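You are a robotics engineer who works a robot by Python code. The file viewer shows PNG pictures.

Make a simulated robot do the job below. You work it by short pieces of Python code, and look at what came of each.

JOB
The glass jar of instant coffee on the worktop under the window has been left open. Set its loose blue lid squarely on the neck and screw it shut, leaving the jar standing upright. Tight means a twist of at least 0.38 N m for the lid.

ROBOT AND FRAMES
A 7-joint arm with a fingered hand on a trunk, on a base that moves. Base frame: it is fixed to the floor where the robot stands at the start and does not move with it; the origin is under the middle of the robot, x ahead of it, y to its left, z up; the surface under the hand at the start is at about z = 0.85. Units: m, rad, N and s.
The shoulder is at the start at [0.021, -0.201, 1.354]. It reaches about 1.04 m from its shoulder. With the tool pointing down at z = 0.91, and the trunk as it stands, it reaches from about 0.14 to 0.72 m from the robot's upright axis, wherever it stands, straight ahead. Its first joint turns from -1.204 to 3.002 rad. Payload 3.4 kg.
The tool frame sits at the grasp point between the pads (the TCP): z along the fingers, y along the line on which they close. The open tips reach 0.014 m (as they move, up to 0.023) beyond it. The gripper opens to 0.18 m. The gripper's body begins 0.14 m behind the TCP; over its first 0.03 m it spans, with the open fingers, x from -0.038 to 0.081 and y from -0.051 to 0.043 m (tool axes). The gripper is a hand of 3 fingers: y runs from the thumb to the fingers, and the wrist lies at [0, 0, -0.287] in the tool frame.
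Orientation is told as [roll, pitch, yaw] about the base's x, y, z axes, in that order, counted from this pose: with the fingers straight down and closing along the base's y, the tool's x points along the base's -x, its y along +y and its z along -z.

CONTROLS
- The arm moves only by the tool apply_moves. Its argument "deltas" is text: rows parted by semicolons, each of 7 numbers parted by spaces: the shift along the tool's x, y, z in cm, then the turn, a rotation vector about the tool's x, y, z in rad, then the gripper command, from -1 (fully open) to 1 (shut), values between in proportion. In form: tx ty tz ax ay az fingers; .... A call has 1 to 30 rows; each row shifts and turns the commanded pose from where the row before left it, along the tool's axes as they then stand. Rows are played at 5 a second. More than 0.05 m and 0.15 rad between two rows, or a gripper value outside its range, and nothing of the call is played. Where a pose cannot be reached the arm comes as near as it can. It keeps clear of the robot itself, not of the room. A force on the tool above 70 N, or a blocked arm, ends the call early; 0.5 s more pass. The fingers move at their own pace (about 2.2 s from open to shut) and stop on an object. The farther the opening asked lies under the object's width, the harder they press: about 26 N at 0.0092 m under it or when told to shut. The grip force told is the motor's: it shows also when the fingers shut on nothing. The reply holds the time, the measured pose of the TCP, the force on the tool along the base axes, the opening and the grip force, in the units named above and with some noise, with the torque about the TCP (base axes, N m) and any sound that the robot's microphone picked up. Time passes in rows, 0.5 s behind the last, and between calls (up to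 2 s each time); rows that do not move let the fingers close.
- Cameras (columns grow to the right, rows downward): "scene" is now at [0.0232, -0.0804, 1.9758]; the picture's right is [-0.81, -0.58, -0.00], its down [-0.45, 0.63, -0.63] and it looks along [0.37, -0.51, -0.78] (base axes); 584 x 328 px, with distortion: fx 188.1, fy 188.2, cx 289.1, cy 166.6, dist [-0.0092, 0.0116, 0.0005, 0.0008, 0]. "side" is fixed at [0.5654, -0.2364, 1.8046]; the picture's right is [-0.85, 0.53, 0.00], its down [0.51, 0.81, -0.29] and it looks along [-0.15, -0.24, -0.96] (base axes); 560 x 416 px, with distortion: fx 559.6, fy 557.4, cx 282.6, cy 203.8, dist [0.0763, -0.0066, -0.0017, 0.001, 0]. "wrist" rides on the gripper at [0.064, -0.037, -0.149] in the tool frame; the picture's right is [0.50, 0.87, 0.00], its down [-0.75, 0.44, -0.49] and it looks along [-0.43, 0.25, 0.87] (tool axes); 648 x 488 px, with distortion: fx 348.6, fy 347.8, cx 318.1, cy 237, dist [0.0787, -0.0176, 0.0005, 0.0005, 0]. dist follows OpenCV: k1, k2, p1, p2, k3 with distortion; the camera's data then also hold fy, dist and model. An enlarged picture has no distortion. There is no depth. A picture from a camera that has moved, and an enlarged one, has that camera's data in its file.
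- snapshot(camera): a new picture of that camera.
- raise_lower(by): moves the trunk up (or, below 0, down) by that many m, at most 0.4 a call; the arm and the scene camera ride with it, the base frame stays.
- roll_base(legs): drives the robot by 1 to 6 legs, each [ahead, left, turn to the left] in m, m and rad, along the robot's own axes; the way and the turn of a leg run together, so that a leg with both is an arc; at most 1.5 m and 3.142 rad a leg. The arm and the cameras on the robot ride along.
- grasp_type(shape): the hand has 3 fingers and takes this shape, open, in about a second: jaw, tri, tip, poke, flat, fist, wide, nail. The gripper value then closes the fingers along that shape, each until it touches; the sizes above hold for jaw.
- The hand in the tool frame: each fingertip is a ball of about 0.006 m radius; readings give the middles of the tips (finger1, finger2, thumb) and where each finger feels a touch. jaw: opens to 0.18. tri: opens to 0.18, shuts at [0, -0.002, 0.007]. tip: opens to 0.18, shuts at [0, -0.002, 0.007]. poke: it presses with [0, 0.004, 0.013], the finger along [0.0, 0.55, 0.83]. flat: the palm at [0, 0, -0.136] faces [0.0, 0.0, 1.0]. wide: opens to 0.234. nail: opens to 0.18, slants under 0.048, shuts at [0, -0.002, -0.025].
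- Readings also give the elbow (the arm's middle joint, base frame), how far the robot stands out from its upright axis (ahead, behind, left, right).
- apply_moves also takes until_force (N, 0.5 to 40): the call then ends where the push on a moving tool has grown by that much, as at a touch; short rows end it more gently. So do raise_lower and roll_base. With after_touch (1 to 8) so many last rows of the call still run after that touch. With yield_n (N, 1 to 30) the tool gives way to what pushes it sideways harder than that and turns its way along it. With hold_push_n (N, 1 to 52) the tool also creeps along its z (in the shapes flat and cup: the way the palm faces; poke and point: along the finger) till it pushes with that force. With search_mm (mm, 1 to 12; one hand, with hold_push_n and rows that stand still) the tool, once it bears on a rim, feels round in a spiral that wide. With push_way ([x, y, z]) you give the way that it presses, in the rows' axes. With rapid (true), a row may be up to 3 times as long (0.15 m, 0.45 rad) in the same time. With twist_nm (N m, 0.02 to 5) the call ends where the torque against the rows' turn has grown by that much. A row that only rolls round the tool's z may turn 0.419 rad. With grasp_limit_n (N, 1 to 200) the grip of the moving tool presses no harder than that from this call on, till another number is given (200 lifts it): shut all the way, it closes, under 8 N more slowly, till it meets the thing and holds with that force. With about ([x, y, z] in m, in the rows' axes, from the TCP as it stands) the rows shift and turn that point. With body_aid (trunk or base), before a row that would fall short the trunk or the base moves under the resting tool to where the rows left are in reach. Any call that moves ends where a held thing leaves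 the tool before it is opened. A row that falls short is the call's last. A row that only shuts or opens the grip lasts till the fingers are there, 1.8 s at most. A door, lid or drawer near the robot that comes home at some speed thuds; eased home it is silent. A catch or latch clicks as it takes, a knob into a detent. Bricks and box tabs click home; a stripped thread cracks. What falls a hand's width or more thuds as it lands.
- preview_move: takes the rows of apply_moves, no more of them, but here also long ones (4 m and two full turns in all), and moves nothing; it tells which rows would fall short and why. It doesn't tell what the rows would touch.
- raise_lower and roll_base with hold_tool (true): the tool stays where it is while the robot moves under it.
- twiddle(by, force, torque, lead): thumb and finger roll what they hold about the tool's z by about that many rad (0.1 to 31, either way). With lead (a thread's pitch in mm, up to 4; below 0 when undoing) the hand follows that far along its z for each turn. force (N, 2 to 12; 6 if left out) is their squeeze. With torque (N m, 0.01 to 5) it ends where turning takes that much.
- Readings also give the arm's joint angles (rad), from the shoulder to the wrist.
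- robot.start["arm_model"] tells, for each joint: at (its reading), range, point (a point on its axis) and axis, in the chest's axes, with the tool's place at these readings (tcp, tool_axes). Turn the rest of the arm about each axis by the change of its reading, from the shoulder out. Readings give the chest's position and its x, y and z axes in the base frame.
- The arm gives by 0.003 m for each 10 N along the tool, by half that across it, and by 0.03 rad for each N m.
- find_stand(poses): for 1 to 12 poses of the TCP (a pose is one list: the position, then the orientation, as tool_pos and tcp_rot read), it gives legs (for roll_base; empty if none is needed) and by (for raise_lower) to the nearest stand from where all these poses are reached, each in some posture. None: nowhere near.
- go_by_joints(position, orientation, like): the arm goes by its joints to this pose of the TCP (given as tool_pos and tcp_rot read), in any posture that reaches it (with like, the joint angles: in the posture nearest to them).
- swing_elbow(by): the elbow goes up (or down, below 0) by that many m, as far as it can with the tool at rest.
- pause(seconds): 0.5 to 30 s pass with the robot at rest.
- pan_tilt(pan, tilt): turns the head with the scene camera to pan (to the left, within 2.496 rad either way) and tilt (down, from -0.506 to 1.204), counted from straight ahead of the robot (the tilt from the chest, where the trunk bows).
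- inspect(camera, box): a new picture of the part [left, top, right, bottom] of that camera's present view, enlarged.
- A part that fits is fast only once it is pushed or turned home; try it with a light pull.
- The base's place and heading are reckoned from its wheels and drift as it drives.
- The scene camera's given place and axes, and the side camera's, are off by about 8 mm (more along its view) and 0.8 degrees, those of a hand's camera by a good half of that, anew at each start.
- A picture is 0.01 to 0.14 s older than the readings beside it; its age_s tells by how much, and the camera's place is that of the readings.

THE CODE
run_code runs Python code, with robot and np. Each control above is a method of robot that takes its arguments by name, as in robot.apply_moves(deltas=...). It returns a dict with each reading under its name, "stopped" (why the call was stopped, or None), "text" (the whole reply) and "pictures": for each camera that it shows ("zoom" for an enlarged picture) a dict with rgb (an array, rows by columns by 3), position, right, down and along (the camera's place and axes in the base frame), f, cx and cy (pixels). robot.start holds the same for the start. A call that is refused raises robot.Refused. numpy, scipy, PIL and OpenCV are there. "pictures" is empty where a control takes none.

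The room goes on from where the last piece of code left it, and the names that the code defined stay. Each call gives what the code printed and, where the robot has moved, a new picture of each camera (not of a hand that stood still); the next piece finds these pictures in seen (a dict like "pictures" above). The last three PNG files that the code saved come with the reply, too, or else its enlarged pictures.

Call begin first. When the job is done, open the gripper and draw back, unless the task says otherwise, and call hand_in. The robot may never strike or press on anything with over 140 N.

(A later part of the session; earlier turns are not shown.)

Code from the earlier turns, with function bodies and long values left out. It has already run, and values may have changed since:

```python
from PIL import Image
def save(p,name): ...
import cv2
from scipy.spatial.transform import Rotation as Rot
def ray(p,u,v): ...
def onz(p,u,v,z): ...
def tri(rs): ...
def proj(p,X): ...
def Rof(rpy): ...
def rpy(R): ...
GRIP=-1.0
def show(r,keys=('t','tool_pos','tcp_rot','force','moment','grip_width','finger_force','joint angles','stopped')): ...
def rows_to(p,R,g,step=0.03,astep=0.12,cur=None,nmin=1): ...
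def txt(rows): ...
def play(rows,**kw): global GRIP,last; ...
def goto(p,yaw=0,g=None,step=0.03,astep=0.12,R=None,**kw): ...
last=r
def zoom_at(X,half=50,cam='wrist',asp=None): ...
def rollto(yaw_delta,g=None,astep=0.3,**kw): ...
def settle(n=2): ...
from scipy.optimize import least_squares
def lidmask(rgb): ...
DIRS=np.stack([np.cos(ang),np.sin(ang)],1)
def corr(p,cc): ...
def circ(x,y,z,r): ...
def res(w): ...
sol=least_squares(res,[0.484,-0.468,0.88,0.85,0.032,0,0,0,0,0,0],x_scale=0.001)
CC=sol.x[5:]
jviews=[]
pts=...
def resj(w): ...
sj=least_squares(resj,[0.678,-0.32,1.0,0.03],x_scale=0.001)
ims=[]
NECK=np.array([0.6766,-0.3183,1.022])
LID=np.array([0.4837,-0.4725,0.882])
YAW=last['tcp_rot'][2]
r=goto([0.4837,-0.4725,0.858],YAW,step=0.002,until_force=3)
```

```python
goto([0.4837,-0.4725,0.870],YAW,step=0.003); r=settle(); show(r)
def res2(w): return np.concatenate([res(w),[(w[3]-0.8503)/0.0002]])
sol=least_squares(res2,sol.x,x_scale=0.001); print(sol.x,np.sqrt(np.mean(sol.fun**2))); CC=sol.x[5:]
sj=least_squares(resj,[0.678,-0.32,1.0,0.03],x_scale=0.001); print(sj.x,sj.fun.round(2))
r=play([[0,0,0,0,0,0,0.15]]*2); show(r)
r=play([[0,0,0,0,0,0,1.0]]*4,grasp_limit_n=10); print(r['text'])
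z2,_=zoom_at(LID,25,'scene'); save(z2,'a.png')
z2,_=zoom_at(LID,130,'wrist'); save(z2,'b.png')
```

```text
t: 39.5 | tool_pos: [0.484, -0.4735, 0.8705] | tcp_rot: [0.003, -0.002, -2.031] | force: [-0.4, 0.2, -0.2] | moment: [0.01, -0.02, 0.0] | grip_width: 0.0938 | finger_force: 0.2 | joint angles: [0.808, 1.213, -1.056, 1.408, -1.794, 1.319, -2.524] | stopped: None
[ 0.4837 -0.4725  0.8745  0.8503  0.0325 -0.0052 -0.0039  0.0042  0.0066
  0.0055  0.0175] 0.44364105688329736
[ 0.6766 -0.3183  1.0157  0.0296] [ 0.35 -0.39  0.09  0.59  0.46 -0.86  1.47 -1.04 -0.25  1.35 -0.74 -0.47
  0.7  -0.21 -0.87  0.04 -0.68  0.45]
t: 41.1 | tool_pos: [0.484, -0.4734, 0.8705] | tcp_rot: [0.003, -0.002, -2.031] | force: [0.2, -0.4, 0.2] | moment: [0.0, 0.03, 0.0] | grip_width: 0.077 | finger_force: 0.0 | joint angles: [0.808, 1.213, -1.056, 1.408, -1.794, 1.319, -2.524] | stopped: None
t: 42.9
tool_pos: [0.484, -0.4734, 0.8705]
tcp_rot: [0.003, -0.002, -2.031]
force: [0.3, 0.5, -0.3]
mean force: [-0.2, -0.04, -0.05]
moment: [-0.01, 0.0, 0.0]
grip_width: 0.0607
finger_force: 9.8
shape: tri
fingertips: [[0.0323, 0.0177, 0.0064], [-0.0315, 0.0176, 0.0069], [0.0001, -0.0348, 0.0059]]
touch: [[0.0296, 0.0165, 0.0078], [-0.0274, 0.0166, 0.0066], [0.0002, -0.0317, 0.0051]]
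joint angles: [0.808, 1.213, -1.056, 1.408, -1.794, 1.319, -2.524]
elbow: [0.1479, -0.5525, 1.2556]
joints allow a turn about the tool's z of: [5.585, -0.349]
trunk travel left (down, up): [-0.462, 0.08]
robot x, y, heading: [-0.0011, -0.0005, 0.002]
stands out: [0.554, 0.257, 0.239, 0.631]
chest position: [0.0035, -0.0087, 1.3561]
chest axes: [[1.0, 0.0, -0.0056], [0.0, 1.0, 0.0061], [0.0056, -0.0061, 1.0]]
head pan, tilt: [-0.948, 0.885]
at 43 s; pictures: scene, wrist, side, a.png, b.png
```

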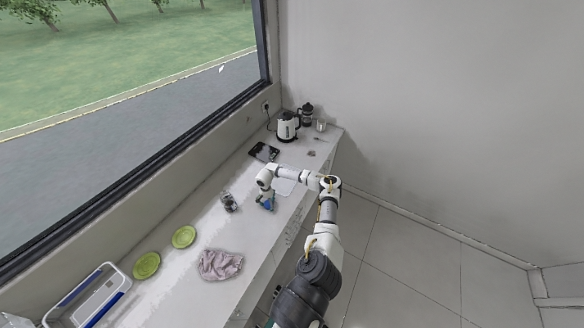

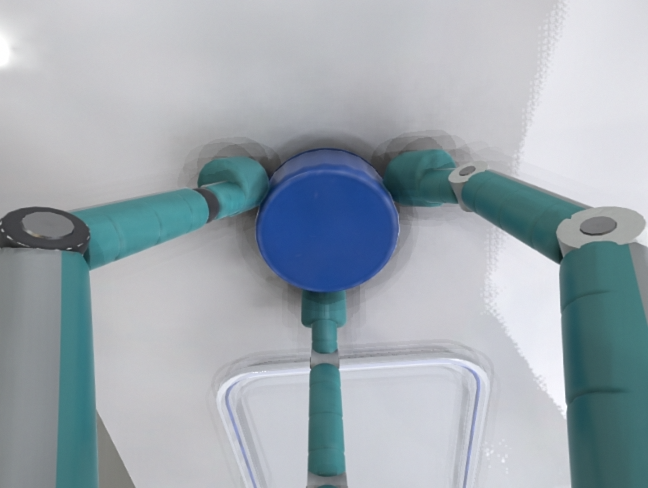

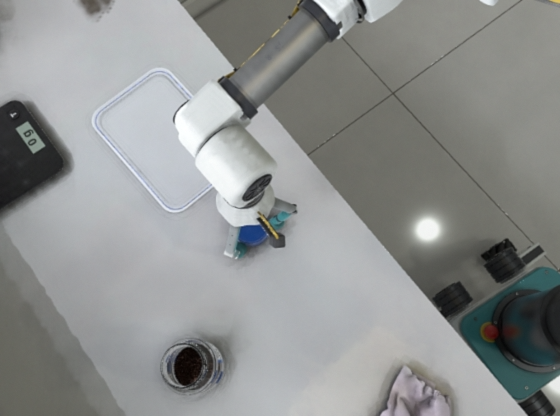

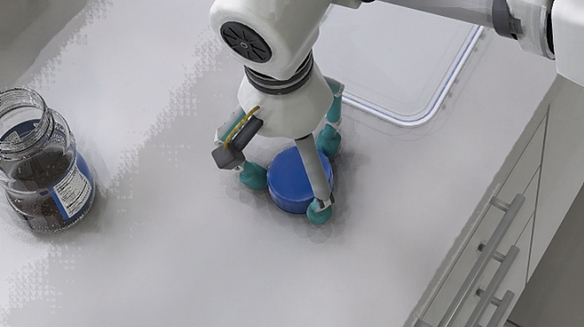

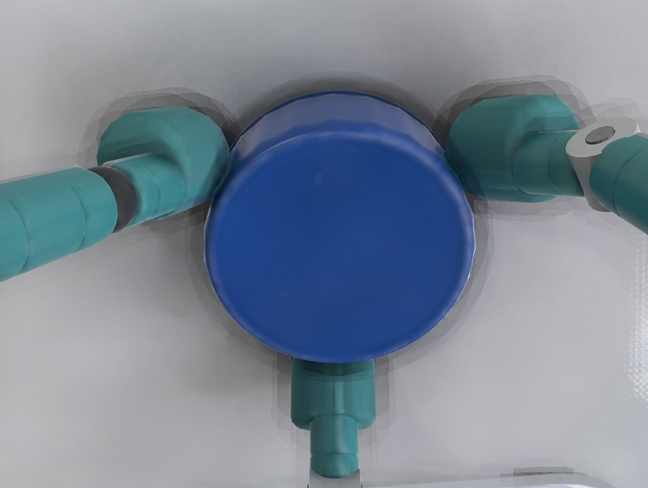

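```python
def inhand(tag=None):
    z=robot.inspect(camera='wrist',box=[200,125,450,313])['pictures']['zoom']
    x=z['rgb'].astype(float)
    m=((x[...,2]-x[...,0]>18)&(x[...,2]-x[...,1]>14)).astype(np.uint8)
    m=cv2.morphologyEx(m,cv2.MORPH_OPEN,np.ones((3,3),np.uint8))
    n,l,s,_=cv2.connectedComponentsWithStats(m); k=1+np.argmax(s[1:,4])
    P=np.argwhere(l==k)[:,::-1].astype(float); S=(P@DIRS.T).max(0)
    q=corr(z,CC); Rt=Rof(last['tcp_rot']); pt=np.array(last['tool_pos'])
    def model(w):
        Rl=Rot.from_rotvec([w[3],w[4],0]).as_matrix()
        L=np.vstack([circ(0,0,-0.0121,0.0325),circ(0,0,0.0121,0.0325)])@Rl.T+w[:3]
        return proj(q,L@Rt.T+pt)
    f=lambda w:(model(w)@DIRS.T).max(0)-S
    s=least_squares(f,[0,0,0.008,0,0],x_scale=[.001,.001,.001,.01,.01],loss='soft_l1')
    print('lid in tool (x,y,z,tiltx,tilty)',s.x,'rms px',np.sqrt(np.mean(s.fun**2)).round(2))
    if tag: save(z,tag)
    return s.x
h0=inhand()
r=play([[0,0,0,0,0,0,1.0]]*4,grasp_limit_n=20); show(r,('grip_width','finger_force','fingertips','touch','mean force'))
h1=inhand()
r=goto(np.array(last['tool_pos'])+[0,0,0.04],YAW,step=0.008); r=settle(3); show(r); show(r,('grip_width','finger_force','fingertips','touch','mean force'))
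h2=inhand('a.png')
```

```text
lid in tool (x,y,z,tiltx,tilty) [ 0.0024 -0.0024  0.0041 -0.1003 -0.1975] rms px 3.05
grip_width: 0.0604 | finger_force: 19.5 | fingertips: [[0.0322, 0.0189, 0.0071], [-0.0315, 0.0176, 0.0069], [-0.0003, -0.0341, 0.0058]] | touch: [[0.0288, 0.0175, 0.0069], [-0.0279, 0.0165, 0.0074], [-0.0008, -0.0309, 0.006]] | mean force: [0.09, 0.3, -0.1]
lid in tool (x,y,z,tiltx,tilty) [ 0.0014 -0.0013  0.0046 -0.0238 -0.1195] rms px 1.75
t: 46.1 | tool_pos: [0.483, -0.4729, 0.91] | tcp_rot: [-0.006, 0.002, -2.032] | force: [-1.1, 0.4, -0.8] | moment: [-0.03, 0.01, 0.01] | grip_width: 0.0604 | finger_force: 20.2 | joint angles: [0.85, 1.248, -1.03, 1.45, -1.766, 1.395, -2.52] | stopped: None
grip_width: 0.0604 | finger_force: 20.2 | fingertips: [[0.0318, 0.0181, 0.0081], [-0.0293, 0.0185, 0.0068], [-0.0003, -0.0341, 0.0058]] | touch: [[0.0295, 0.0167, 0.0069], [-0.0267, 0.0171, 0.0071], [0.0006, -0.031, 0.0061]] | mean force: [-0.03, 0.1, -0.36]
lid in tool (x,y,z,tiltx,tilty) [-0.0003 -0.0007  0.0053 -0.0182 -0.0247] rms px 1.71
at 46 s; pictures: scene, wrist, side, a.png
```

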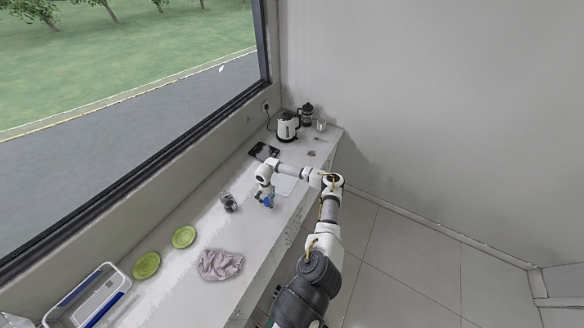

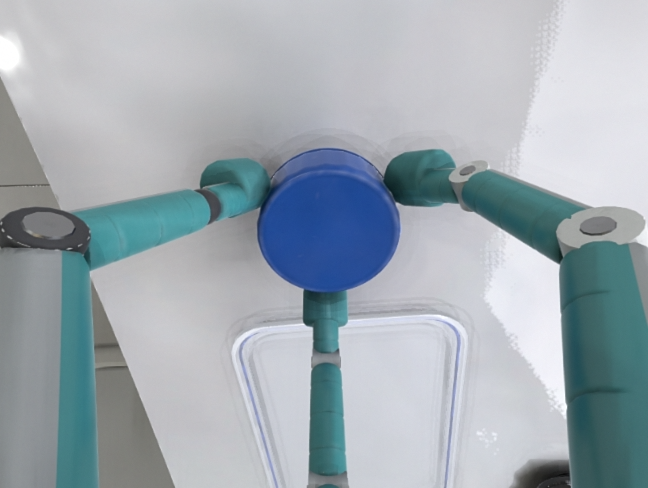

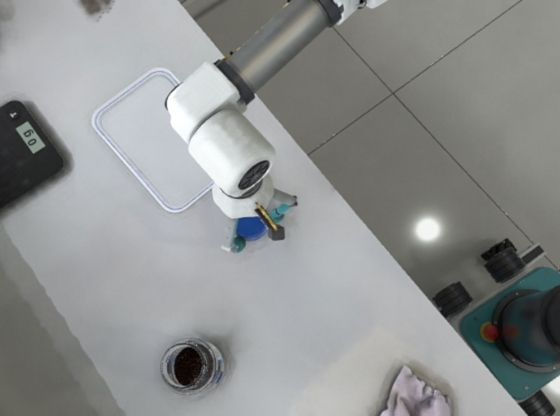

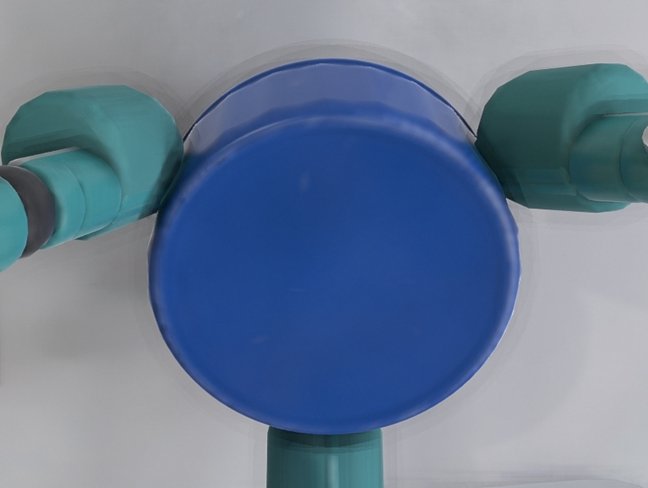

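```python
NECK=np.array([0.6766,-0.3183,1.0157])
goto([0.484,-0.4725,1.075],YAW,step=0.02)
goto([0.6766,-0.3183,1.075],YAW,step=0.02); show(settle())
goto([0.6766,-0.3183,1.052],YAW,step=0.006); show(settle())
goto([0.6766,-0.3183,1.050],YAW,step=0.006); r=settle(3); show(r)
inhand()
z2,_=zoom_at(NECK,25,'scene'); save(z2,'a.png')
z2,_=zoom_at(NECK,130,'wrist'); save(z2,'b.png')
z2,_=zoom_at(NECK,50,'side'); save(z2,'c.png')
```

```text
t: 53.0 | tool_pos: [0.6768, -0.3196, 1.076] | tcp_rot: [0.004, 0.0, -2.031] | force: [-0.2, -0.8, 0.7] | moment: [0.03, 0.02, 0.01] | grip_width: 0.0593 | finger_force: 20.2 | joint angles: [1.347, 0.665, -1.014, 0.96, -1.972, 1.791, -2.482] | stopped: None
t: 55.7 | tool_pos: [0.6775, -0.3176, 1.051] | tcp_rot: [-0.008, 0.003, -2.032] | force: [1.2, -0.5, -0.8] | moment: [0.02, -0.01, -0.02] | grip_width: 0.0593 | finger_force: 19.6 | joint angles: [1.316, 0.66, -1.019, 0.946, -1.969, 1.756, -2.489] | stopped: None
t: 57.8 | tool_pos: [0.6767, -0.3179, 1.0513] | tcp_rot: [0.0, 0.001, -2.031] | force: [-0.6, 0.2, 0.0] | moment: [-0.03, 0.01, 0.02] | grip_width: 0.0593 | finger_force: 19.9 | joint angles: [1.312, 0.665, -1.021, 0.958, -1.972, 1.754, -2.482] | stopped: None
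lid in tool (x,y,z,tiltx,tilty) [ 0.0023 -0.0001  0.0093 -0.0238 -0.0136] rms px 1.5
at 58 s; pictures: scene, wrist, side, a.png, b.png, c.png
```

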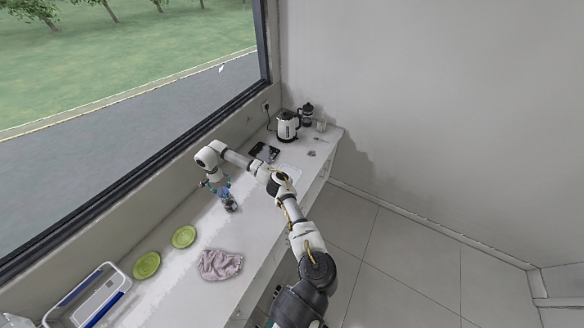

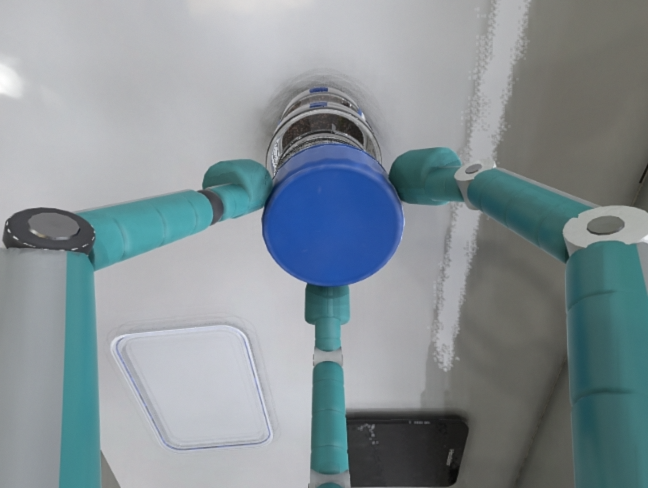

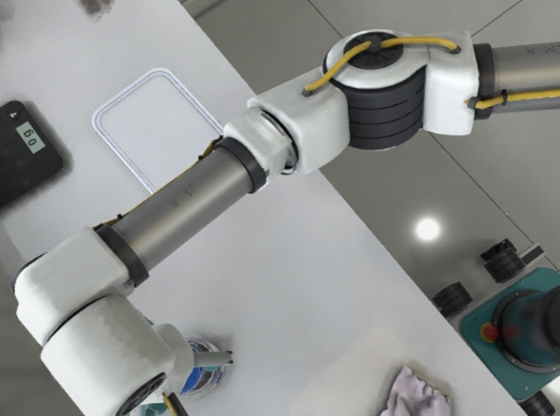

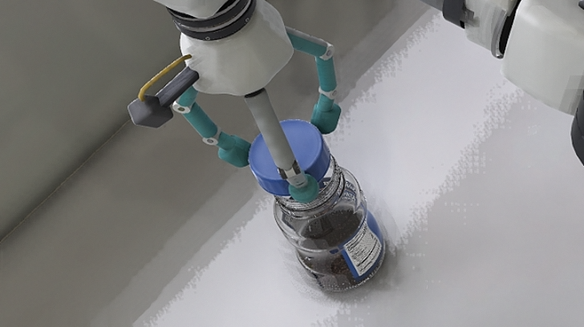

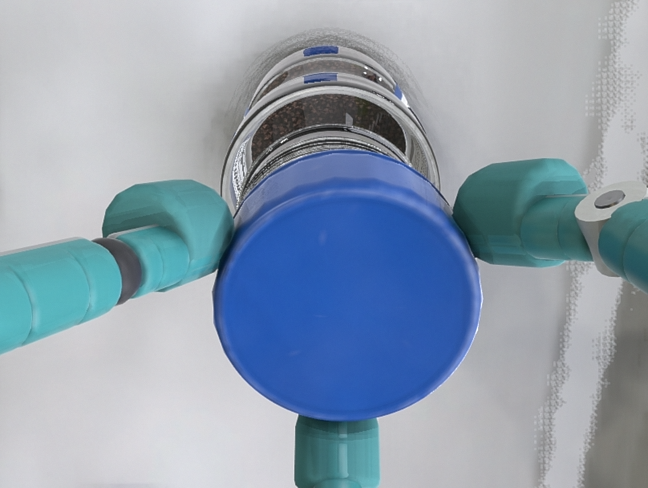

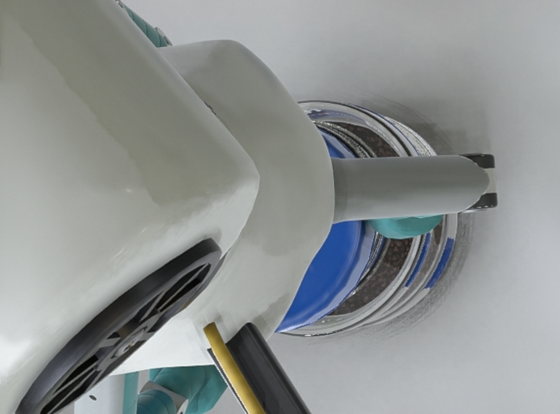

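```python
def tipc(r):
    T=np.array(r['fingertips'])
    A=2*(T[1:,:2]-T[0,:2]); b=(T[1:,:2]**2).sum(1)-(T[0,:2]**2).sum()
    c=np.linalg.solve(A,b); return c,np.linalg.norm(T[0,:2]-c),T[:,2]
for i in range(3):
    r=settle(3); show(r,('t','tool_pos','tcp_rot','grip_width','finger_force','fingertips','touch','mean force')); print(tipc(r)); inhand()
inhand('a.png')
```

```text
t: 59.1 | tool_pos: [0.6767, -0.3178, 1.0513] | tcp_rot: [0.0, 0.001, -2.031] | grip_width: 0.0593 | finger_force: 20.2 | fingertips: [[0.0335, 0.0198, 0.0077], [-0.0283, 0.019, 0.0073], [0.0001, -0.033, 0.0072]] | touch: [[0.0311, 0.0187, 0.0069], [-0.0255, 0.0175, 0.0069], [0.0001, -0.03, 0.0065]] | mean force: [-0.17, 0.1, 0.07]
(array([0.0028, 0.0022]), np.float64(0.03534704689899938), array([0.0077, 0.0073, 0.0072]))
lid in tool (x,y,z,tiltx,tilty) [ 0.0023  0.      0.0092 -0.0247 -0.0141] rms px 1.38
t: 60.3 | tool_pos: [0.6767, -0.3178, 1.0513] | tcp_rot: [0.0, 0.001, -2.031] | grip_width: 0.0592 | finger_force: 20.4 | fingertips: [[0.0335, 0.0198, 0.0077], [-0.0283, 0.019, 0.0073], [0.0001, -0.033, 0.0072]] | touch: [[0.0312, 0.0185, 0.0072], [-0.0253, 0.0167, 0.0078], [0.0011, -0.0305, 0.0063]] | mean force: [0.12, -0.08, -0.33]
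(array([0.0028, 0.0022]), np.float64(0.03534704689899938), array([0.0077, 0.0073, 0.0072]))
lid in tool (x,y,z,tiltx,tilty) [ 0.0022  0.      0.0093 -0.025  -0.0174] rms px 1.35
t: 61.6 | tool_pos: [0.6767, -0.3178, 1.0513] | tcp_rot: [0.0, 0.001, -2.031] | grip_width: 0.0598 | finger_force: 20.4 | fingertips: [[0.0335, 0.0198, 0.0077], [-0.0283, 0.019, 0.0073], [0.0001, -0.033, 0.0072]] | touch: [[0.0309, 0.0187, 0.0069], [-0.0248, 0.0171, 0.0073], [0.0014, -0.0289, 0.0056]] | mean force: [0.05, -0.01, -0.04]
(array([0.0028, 0.0022]), np.float64(0.03534704689899938), array([0.0077, 0.0073, 0.0072]))
lid in tool (x,y,z,tiltx,tilty) [ 0.0022  0.0002  0.0091 -0.0258 -0.0165] rms px 1.34
lid in tool (x,y,z,tiltx,tilty) [ 0.0022  0.0002  0.0092 -0.0259 -0.0176] rms px 1.4
at 62 s; pictures: scene, wrist, side, a.png
```

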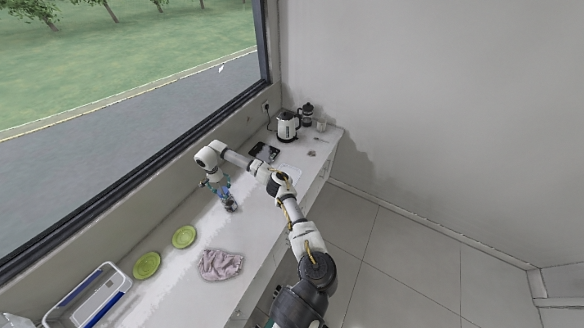

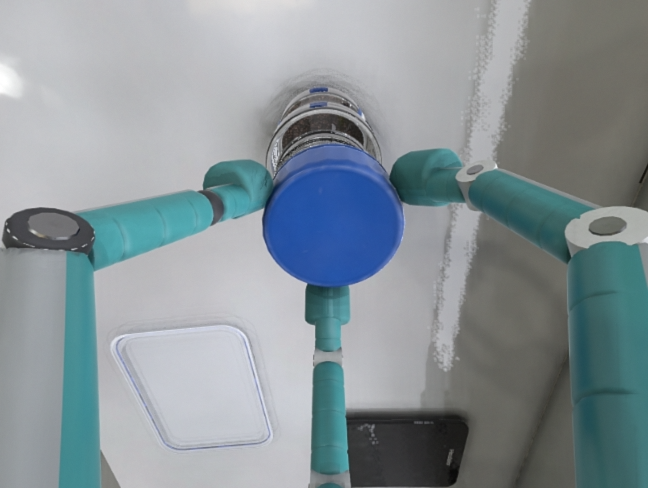

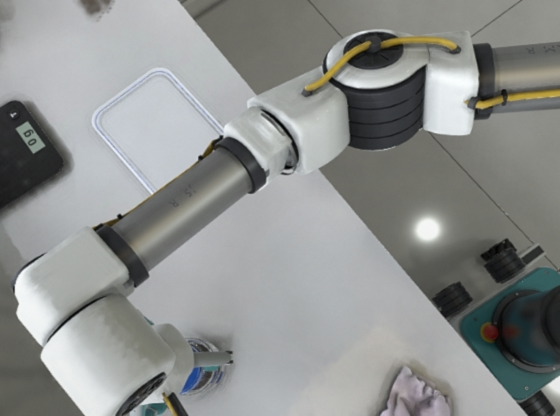

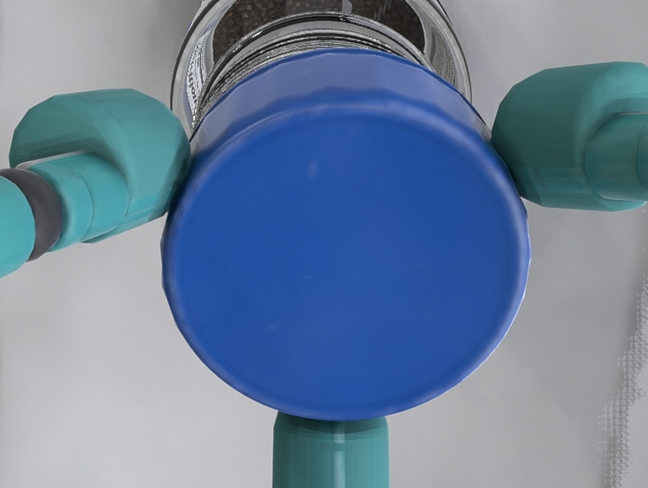

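```python
OFF=np.array([0.0026,0.0010,0])
Rt=Rof([0,0,YAW]); P=NECK-Rt@OFF; print(P)
goto([P[0],P[1],1.044],YAW,step=0.004); show(settle(3))
r=goto([P[0],P[1],1.016],YAW,step=0.001,until_force=4); print(r['text'])
inhand()
z2,_=zoom_at(NECK,25,'scene'); save(z2,'a.png')
z2,_=zoom_at(NECK,130,'wrist'); save(z2,'b.png')
```

```text
[ 0.6745 -0.3202  1.0157]
t: 63.9 | tool_pos: [0.6742, -0.3201, 1.0456] | tcp_rot: [0.0, 0.001, -2.031] | force: [0.2, -0.4, -0.1] | moment: [0.05, -0.02, -0.01] | grip_width: 0.0591 | finger_force: 19.2 | joint angles: [1.302, 0.672, -1.023, 0.963, -1.97, 1.744, -2.484] | stopped: None
t: 70.5
tool_pos: [0.6741, -0.32, 1.0155]
tcp_rot: [0.006, -0.005, -2.038]
force: [-1.9, -0.8, 2.9]
moment: [0.0, -0.01, 0.0]
grip_width: 0.0593
finger_force: 20.2
shape: tri
fingertips: [[0.0332, 0.0212, 0.0066], [-0.0283, 0.019, 0.0073], [-0.0001, -0.0336, 0.0057]]
touch: [[0.0315, 0.0185, 0.0072], [-0.0247, 0.0181, 0.0068], [0.0013, -0.0288, 0.0057]]
joint angles: [1.262, 0.67, -1.033, 0.963, -1.977, 1.695, -2.473]
elbow: [0.3267, -0.42, 1.273]
joints allow a turn about the tool's z of: [5.76, -0.524]
trunk travel left (down, up): [-0.462, 0.08]
robot x, y, heading: [-0.0011, -0.0005, 0.002]
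stands out: [0.745, 0.256, 0.239, 0.505]
chest position: [0.0041, -0.0059, 1.3566]
chest axes: [[1.0, 0.0, -0.0063], [0.0, 1.0, 0.0044], [0.0063, -0.0044, 1.0]]
head pan, tilt: [-0.948, 0.885]
lid in tool (x,y,z,tiltx,tilty) [ 0.0016 -0.0002  0.009  -0.0267 -0.0152] rms px 1.42
at 71 s; pictures: scene, wrist, side, a.png, b.png
```

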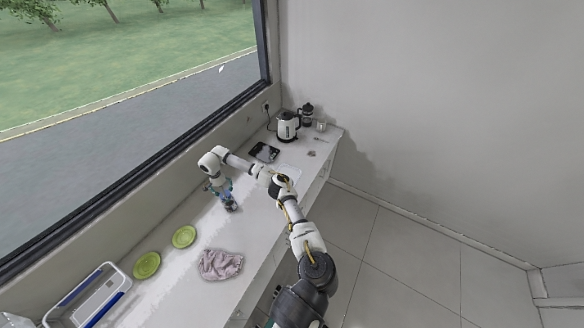

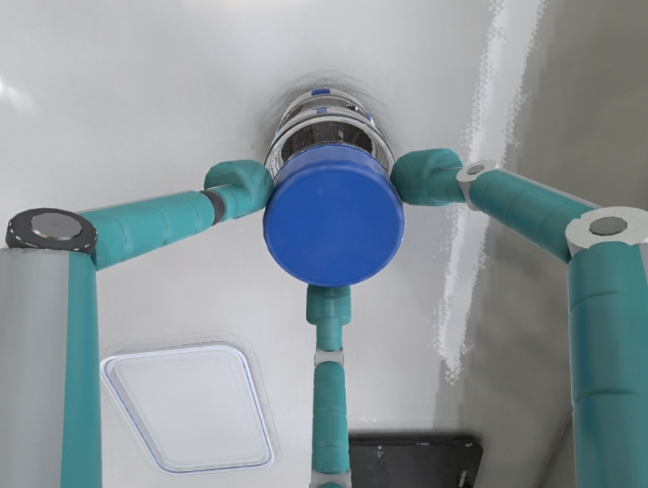

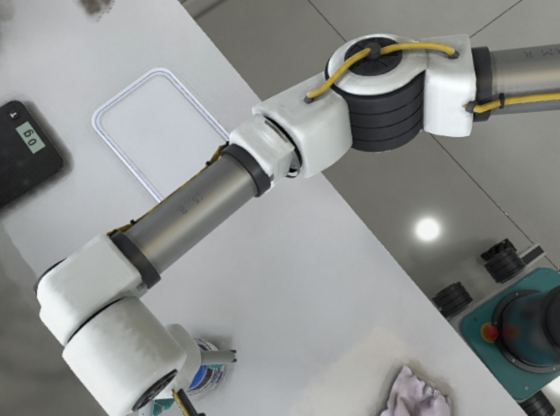

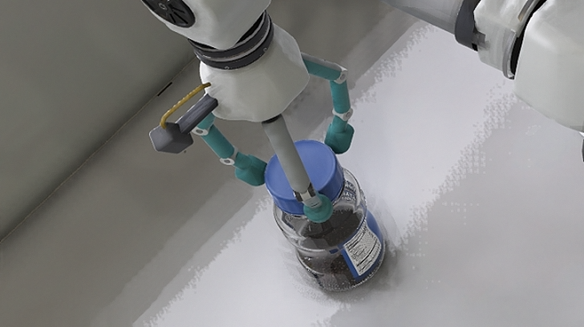

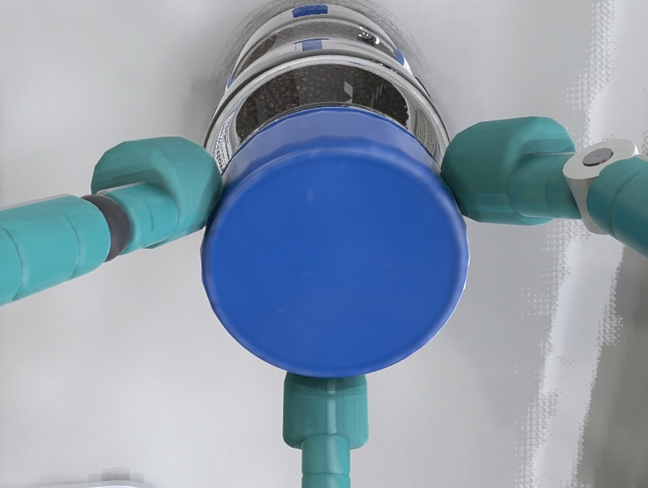

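```python
K=('t','tool_pos','tcp_rot','mean force','force','moment','grip_width','finger_force','stopped')
r=settle(4); show(r,K)
r=play([[0,0,0,0,0,0,1.0]]*8,hold_push_n=7); print(r['text'])
r=settle(4); show(r,K); print(tipc(r))
inhand()
def jarpic(name=None):
    z=robot.inspect(camera='scene',box=[200,170,260,220])['pictures']['zoom']
    if name: save(z,name)
    return z
J0=jarpic('a.png')
```

```text
t: 72.0 | tool_pos: [0.6742, -0.3201, 1.0155] | tcp_rot: [0.006, -0.005, -2.038] | mean force: [-1.39, 0.16, 2.72] | force: [-1.8, 1.5, 2.9] | moment: [0.0, 0.03, 0.0] | grip_width: 0.0593 | finger_force: 20.2 | stopped: None
t: 74.2
tool_pos: [0.6746, -0.3201, 1.0151]
tcp_rot: [0.006, -0.003, -2.041]
force: [-1.2, 0.2, 7.1]
mean force: [-2.03, 0.29, 5.73]
moment: [0.0, 0.02, 0.02]
grip_width: 0.059
finger_force: 19.8
shape: tri
fingertips: [[0.0342, 0.021, 0.0056], [-0.0283, 0.019, 0.0073], [-0.0001, -0.0336, 0.0057]]
touch: [[0.0312, 0.0195, 0.0065], [-0.0251, 0.0174, 0.0065], [0.0018, -0.0288, 0.0059]]
joint angles: [1.262, 0.668, -1.035, 0.956, -1.977, 1.691, -2.477]
elbow: [0.3297, -0.4191, 1.2757]
joints allow a turn about the tool's z of: [5.76, -0.524]
trunk travel left (down, up): [-0.462, 0.08]
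robot x, y, heading: [-0.0011, -0.0005, 0.002]
stands out: [0.745, 0.256, 0.239, 0.504]
chest position: [0.0041, -0.0059, 1.3554]
chest axes: [[1.0, 0.0, -0.0056], [0.0, 1.0, 0.0041], [0.0056, -0.0041, 1.0]]
head pan, tilt: [-0.948, 0.885]
t: 75.7 | tool_pos: [0.6746, -0.3201, 1.0151] | tcp_rot: [0.006, -0.003, -2.041] | mean force: [-2.02, 0.39, 6.35] | force: [-2.9, 0.7, 7.1] | moment: [0.02, 0.05, -0.01] | grip_width: 0.059 | finger_force: 19.7 | stopped: None
(array([0.0035, 0.0022]), np.float64(0.035982381705262564), array([0.0056, 0.0073, 0.0057]))
lid in tool (x,y,z,tiltx,tilty) [ 0.0016 -0.0004  0.0084 -0.0269 -0.0164] rms px 1.46
at 76 s; pictures: scene, wrist, side, a.png
```

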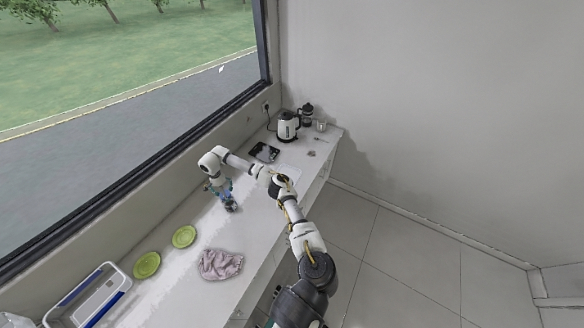

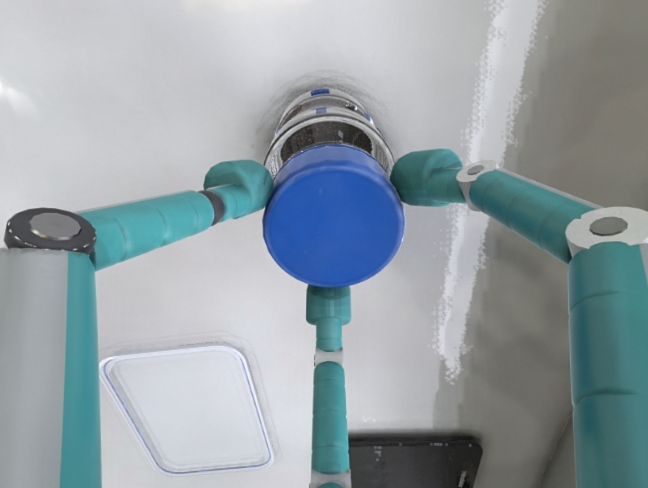

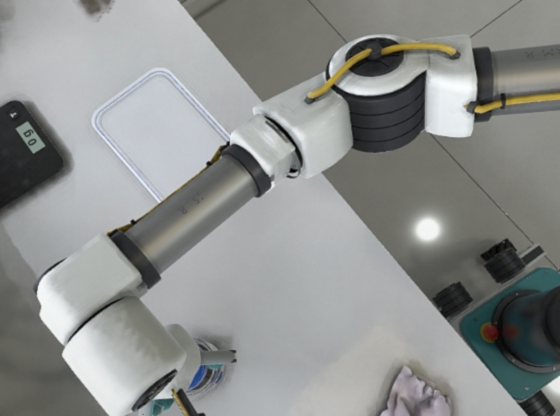

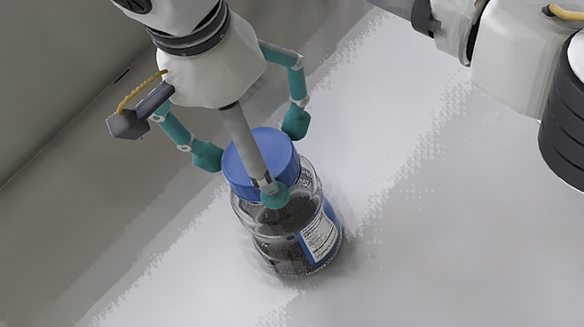

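```python
def shift_base(dv,n=1,**kw):
    t=Rof(last['tcp_rot']).T@np.array(dv)*100/n
    return play([[*t,0,0,0,GRIP]]*n,**kw)
shift_base([-0.0005,0,0]); show(settle(3),K)
ims=[]
def turn(a,push,tw,astep=0.1,off=None):
    off=OFF if off is None else off
    n=int(np.ceil(abs(a)/astep))
    r=play([[0,0,0,0,0,a/n,GRIP]]*n,hold_push_n=push,twist_nm=tw,about=[float(x) for x in off])
    show(r,K+('joint angles',)); 
    extra=[l for l in r['text'].split('\n') if 'sound' in l or 'hear' in l or 'click' in l or 'crack' in l]
    if extra: print(extra)
    return r
for i in range(2):
    r=turn(0.5,10,0.25); print(tipc(r))
    ims.append(jarpic()['rgb'])
    if r['stopped']: break
print(r['text'])
Image.fromarray(np.hstack(ims)).save('a.png')
```

```text
t: 77.8 | tool_pos: [0.6739, -0.3197, 1.0149] | tcp_rot: [0.008, -0.002, -2.041] | mean force: [-1.91, 0.55, 7.9] | force: [-0.8, 0.4, 6.4] | moment: [-0.04, -0.03, 0.0] | grip_width: 0.0594 | finger_force: 19.8 | stopped: None
t: 79.4 | tool_pos: [0.6727, -0.3181, 1.0136] | tcp_rot: [0.007, 0.0, -2.534] | mean force: None | force: [-1.9, 1.6, 9.9] | moment: [-0.03, -0.04, 0.07] | grip_width: 0.0594 | finger_force: 19.5 | stopped: None | joint angles: [1.25, 0.663, -1.011, 0.962, -1.997, 1.7, -1.983]
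(array([0.0034, 0.0029]), np.float64(0.035152103436491916), array([0.0058, 0.0059, 0.0059]))
t: 81.1 | tool_pos: [0.6731, -0.317, 1.0136] | tcp_rot: [0.004, 0.007, -3.033] | mean force: None | force: [1.2, -1.7, 8.8] | moment: [-0.01, -0.01, 0.04] | grip_width: 0.0598 | finger_force: 19.8 | stopped: None | joint angles: [1.237, 0.66, -0.981, 0.963, -2.016, 1.707, -1.487]
(array([0.0035, 0.0029]), np.float64(0.03521218094369895), array([0.0056, 0.0059, 0.0059]))
t: 81.1
tool_pos: [0.6731, -0.317, 1.0136]
tcp_rot: [0.004, 0.007, -3.033]
force: [1.2, -1.7, 8.8]
moment: [-0.01, -0.01, 0.04]
grip_width: 0.0598
finger_force: 19.8
shape: tri
fingertips: [[0.034, 0.0205, 0.0056], [-0.0273, 0.02, 0.0059], [-0.0002, -0.0321, 0.0059]]
touch: [[0.0309, 0.0189, 0.0073], [-0.0249, 0.0183, 0.006], [0.0004, -0.0293, 0.0068]]
joint angles: [1.237, 0.66, -0.981, 0.963, -2.016, 1.707, -1.487]
elbow: [0.3266, -0.4156, 1.2697]
joints allow a turn about the tool's z of: [4.712, -1.396]
trunk travel left (down, up): [-0.462, 0.08]
robot x, y, heading: [-0.0011, -0.0005, 0.002]
stands out: [0.754, 0.256, 0.239, 0.502]
chest position: [0.0032, -0.0044, 1.3562]
chest axes: [[1.0, 0.0, -0.0056], [0.0, 1.0, 0.0038], [0.0056, -0.0038, 1.0]]
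head pan, tilt: [-0.948, 0.885]
at 81 s; pictures: scene, wrist, side, a.png
```

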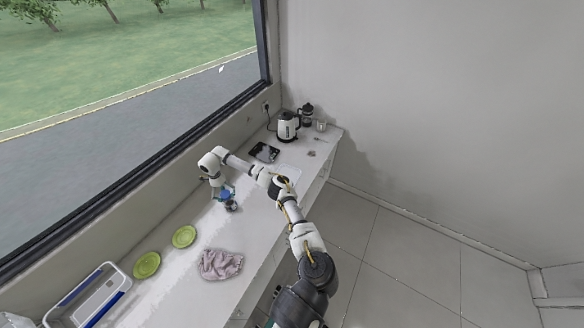

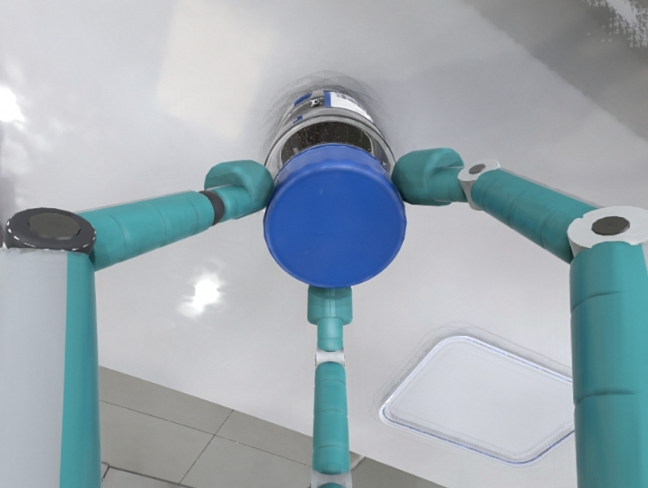

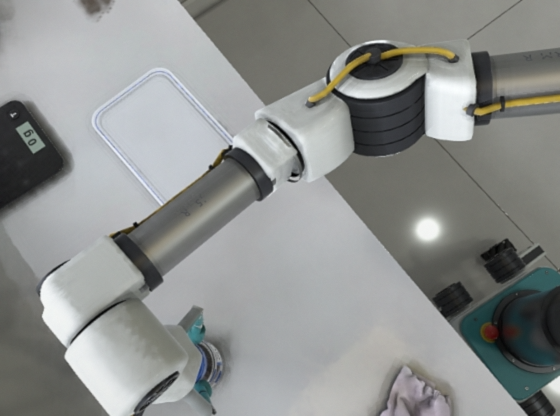

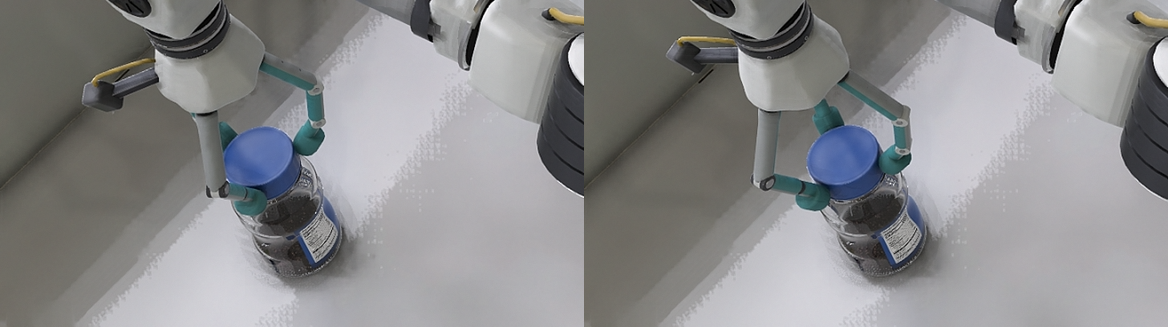

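```python
ims=[]
OFF=np.array([0.003,0.0015,0])
for i in range(4):
    r=turn(0.5,11,0.2); print(tipc(r))
    ims.append(jarpic()['rgb'])
    if r['stopped'] or r['moment'][2]>0.18 or np.hypot(*r['force'][:2])>5: break
while len(ims)<4: ims.append(ims[-1]*0)
Image.fromarray(np.vstack([np.hstack(ims[:2]),np.hstack(ims[2:])])).save('a.png')
```

```text
t: 82.7 | tool_pos: [0.6746, -0.3154, 1.0131] | tcp_rot: [0.003, 0.012, 2.748] | mean force: None | force: [1.5, -2.5, 11.5] | moment: [-0.1, 0.03, 0.1] | grip_width: 0.0598 | finger_force: 20.1 | stopped: None | joint angles: [1.225, 0.651, -0.955, 0.969, -2.042, 1.716, -0.986]
(array([0.0034, 0.003 ]), np.float64(0.03528909094790821), array([0.0056, 0.0065, 0.0059]))
t: 84.4 | tool_pos: [0.6752, -0.3156, 1.013] | tcp_rot: [0.005, 0.011, 2.248] | mean force: None | force: [1.8, -1.1, 9.5] | moment: [-0.03, 0.04, 0.03] | grip_width: 0.0598 | finger_force: 19.8 | stopped: None | joint angles: [1.218, 0.637, -0.927, 0.955, -2.07, 1.731, -0.496]
(array([0.0035, 0.0029]), np.float64(0.035189286303163626), array([0.0056, 0.0057, 0.0059]))
t: 86.0 | tool_pos: [0.6757, -0.3161, 1.0127] | tcp_rot: [0.0, 0.008, 1.751] | mean force: None | force: [-0.3, -2.3, 9.1] | moment: [-0.02, 0.05, 0.03] | grip_width: 0.0598 | finger_force: 20.3 | stopped: None | joint angles: [1.206, 0.628, -0.894, 0.948, -2.094, 1.742, -0.009]
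(array([0.0035, 0.0029]), np.float64(0.035189286303163626), array([0.0056, 0.0057, 0.0059]))
t: 87.7 | tool_pos: [0.677, -0.3158, 1.0121] | tcp_rot: [-0.004, 0.008, 1.249] | mean force: None | force: [-2.1, -1.9, 10.4] | moment: [0.02, 0.13, 0.05] | grip_width: 0.0598 | finger_force: 20.2 | stopped: None | joint angles: [1.197, 0.616, -0.862, 0.941, -2.124, 1.754, 0.482]
(array([0.0035, 0.0029]), np.float64(0.035189286303163626), array([0.0056, 0.0057, 0.0059]))
at 88 s; pictures: scene, wrist, side, a.png
```

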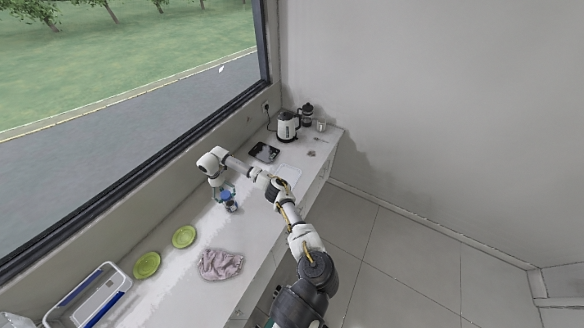

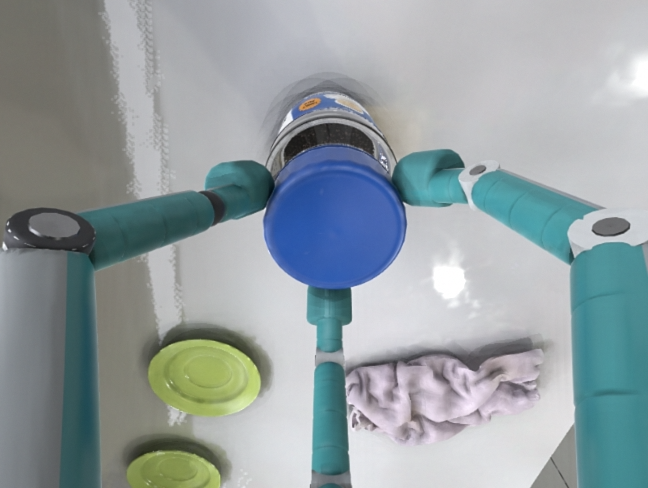

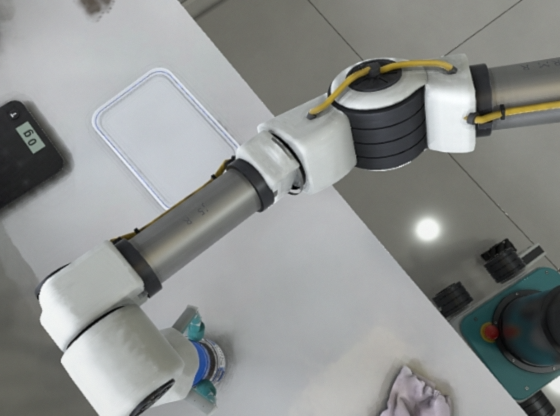

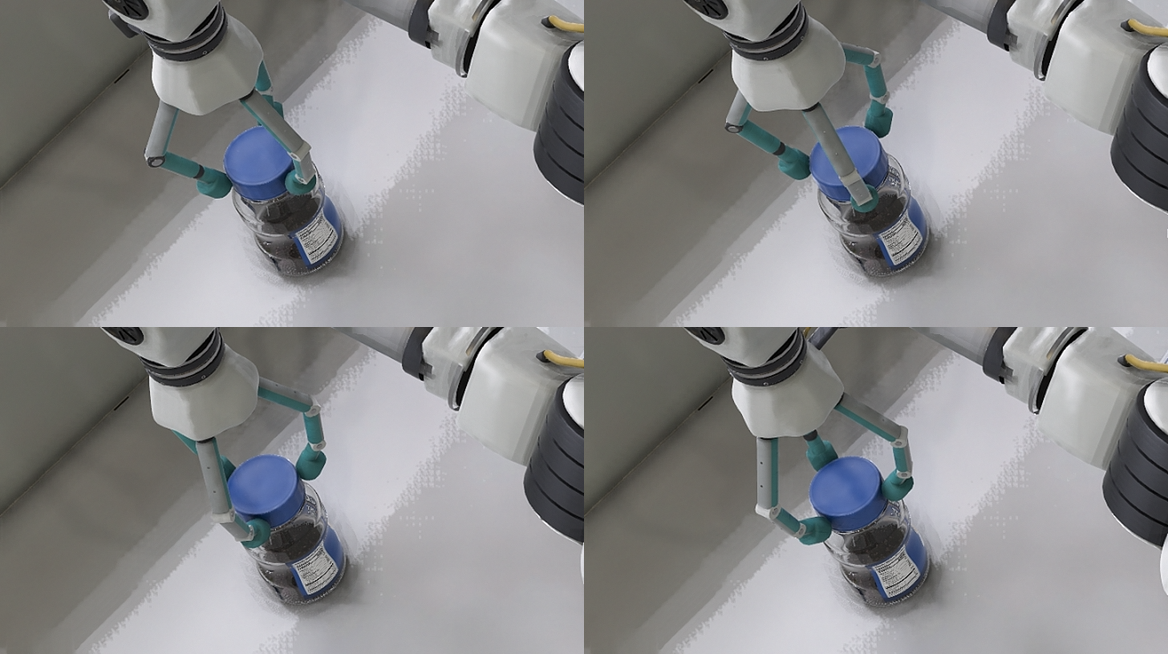

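```python
ims=[]
r=settle(3); show(r,K)
mf=np.array(r['mean force']); shift_base([mf[0]*0.0002,mf[1]*0.0002,0]); show(settle(3),K)
for i in range(6):
    r=turn(0.35,12,0.15,astep=0.07)
    ims.append(jarpic()['rgb'])
    if r['stopped'] or r['moment'][2]>0.14 or np.hypot(*r['force'][:2])>5: break
print(tipc(r))
while len(ims)<6: ims.append(ims[-1]*0)
Image.fromarray(np.vstack([np.hstack(ims[:3]),np.hstack(ims[3:])])).save('a.png')
```

```text
t: 88.9 | tool_pos: [0.677, -0.3158, 1.0121] | tcp_rot: [-0.004, 0.008, 1.249] | mean force: [-1.9, -1.75, 10.62] | force: [-1.4, -1.7, 11.0] | moment: [0.02, 0.11, 0.08] | grip_width: 0.0597 | finger_force: 19.9 | stopped: None
t: 91.0 | tool_pos: [0.6773, -0.316, 1.012] | tcp_rot: [-0.001, 0.006, 1.248] | mean force: [-2.2, -0.85, 9.88] | force: [-1.9, -0.7, 10.0] | moment: [-0.01, 0.1, 0.04] | grip_width: 0.0597 | finger_force: 19.7 | stopped: None
t: 92.7 | tool_pos: [0.6786, -0.318, 1.011] | tcp_rot: [0.001, 0.004, 0.896] | mean force: None | force: [-2.3, -1.5, 11.9] | moment: [-0.01, 0.11, 0.1] | grip_width: 0.0598 | finger_force: 19.9 | stopped: None | joint angles: [1.189, 0.609, -0.834, 0.927, -2.142, 1.759, 0.815]
t: 94.3 | tool_pos: [0.6774, -0.3189, 1.0118] | tcp_rot: [-0.002, 0.003, 0.548] | mean force: None | force: [-2.8, -1.3, 12.7] | moment: [0.0, 0.08, 0.06] | grip_width: 0.0595 | finger_force: 20.1 | stopped: None | joint angles: [1.178, 0.606, -0.806, 0.93, -2.162, 1.768, 1.161]
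t: 96.0 | tool_pos: [0.6772, -0.3194, 1.0116] | tcp_rot: [-0.006, -0.003, 0.201] | mean force: None | force: [-3.5, -0.3, 12.1] | moment: [0.03, 0.08, 0.11] | grip_width: 0.0595 | finger_force: 19.7 | stopped: None | joint angles: [1.164, 0.604, -0.778, 0.944, -2.185, 1.775, 1.506]
t: 97.6 | tool_pos: [0.6771, -0.32, 1.0108] | tcp_rot: [0.001, -0.003, -0.149] | mean force: None | force: [-1.8, 1.1, 11.4] | moment: [0.08, 0.05, 0.05] | grip_width: 0.0595 | finger_force: 20.4 | stopped: None | joint angles: [1.152, 0.599, -0.745, 0.942, -2.206, 1.784, 1.847]
t: 99.3 | tool_pos: [0.6769, -0.3205, 1.0106] | tcp_rot: [-0.001, -0.008, -0.501] | mean force: None | force: [-0.4, 2.1, 11.5] | moment: [0.07, 0.04, 0.05] | grip_width: 0.0595 | finger_force: 19.5 | stopped: None | joint angles: [1.138, 0.593, -0.716, 0.955, -2.232, 1.794, 2.192]
t: 101.3 | tool_pos: [0.6773, -0.3217, 1.0093] | tcp_rot: [-0.001, -0.004, -0.847] | mean force: None | force: [0.8, -0.7, 11.8] | moment: [0.08, 0.04, 0.21] | grip_width: 0.0597 | finger_force: 20.2 | stopped: None | joint angles: [1.127, 0.585, -0.682, 0.955, -2.258, 1.81, 2.529]
(array([0.0033, 0.0026]), np.float64(0.03572046519866995), array([0.0062, 0.0062, 0.0063]))
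at 101 s; pictures: scene, wrist, side, a.png
```

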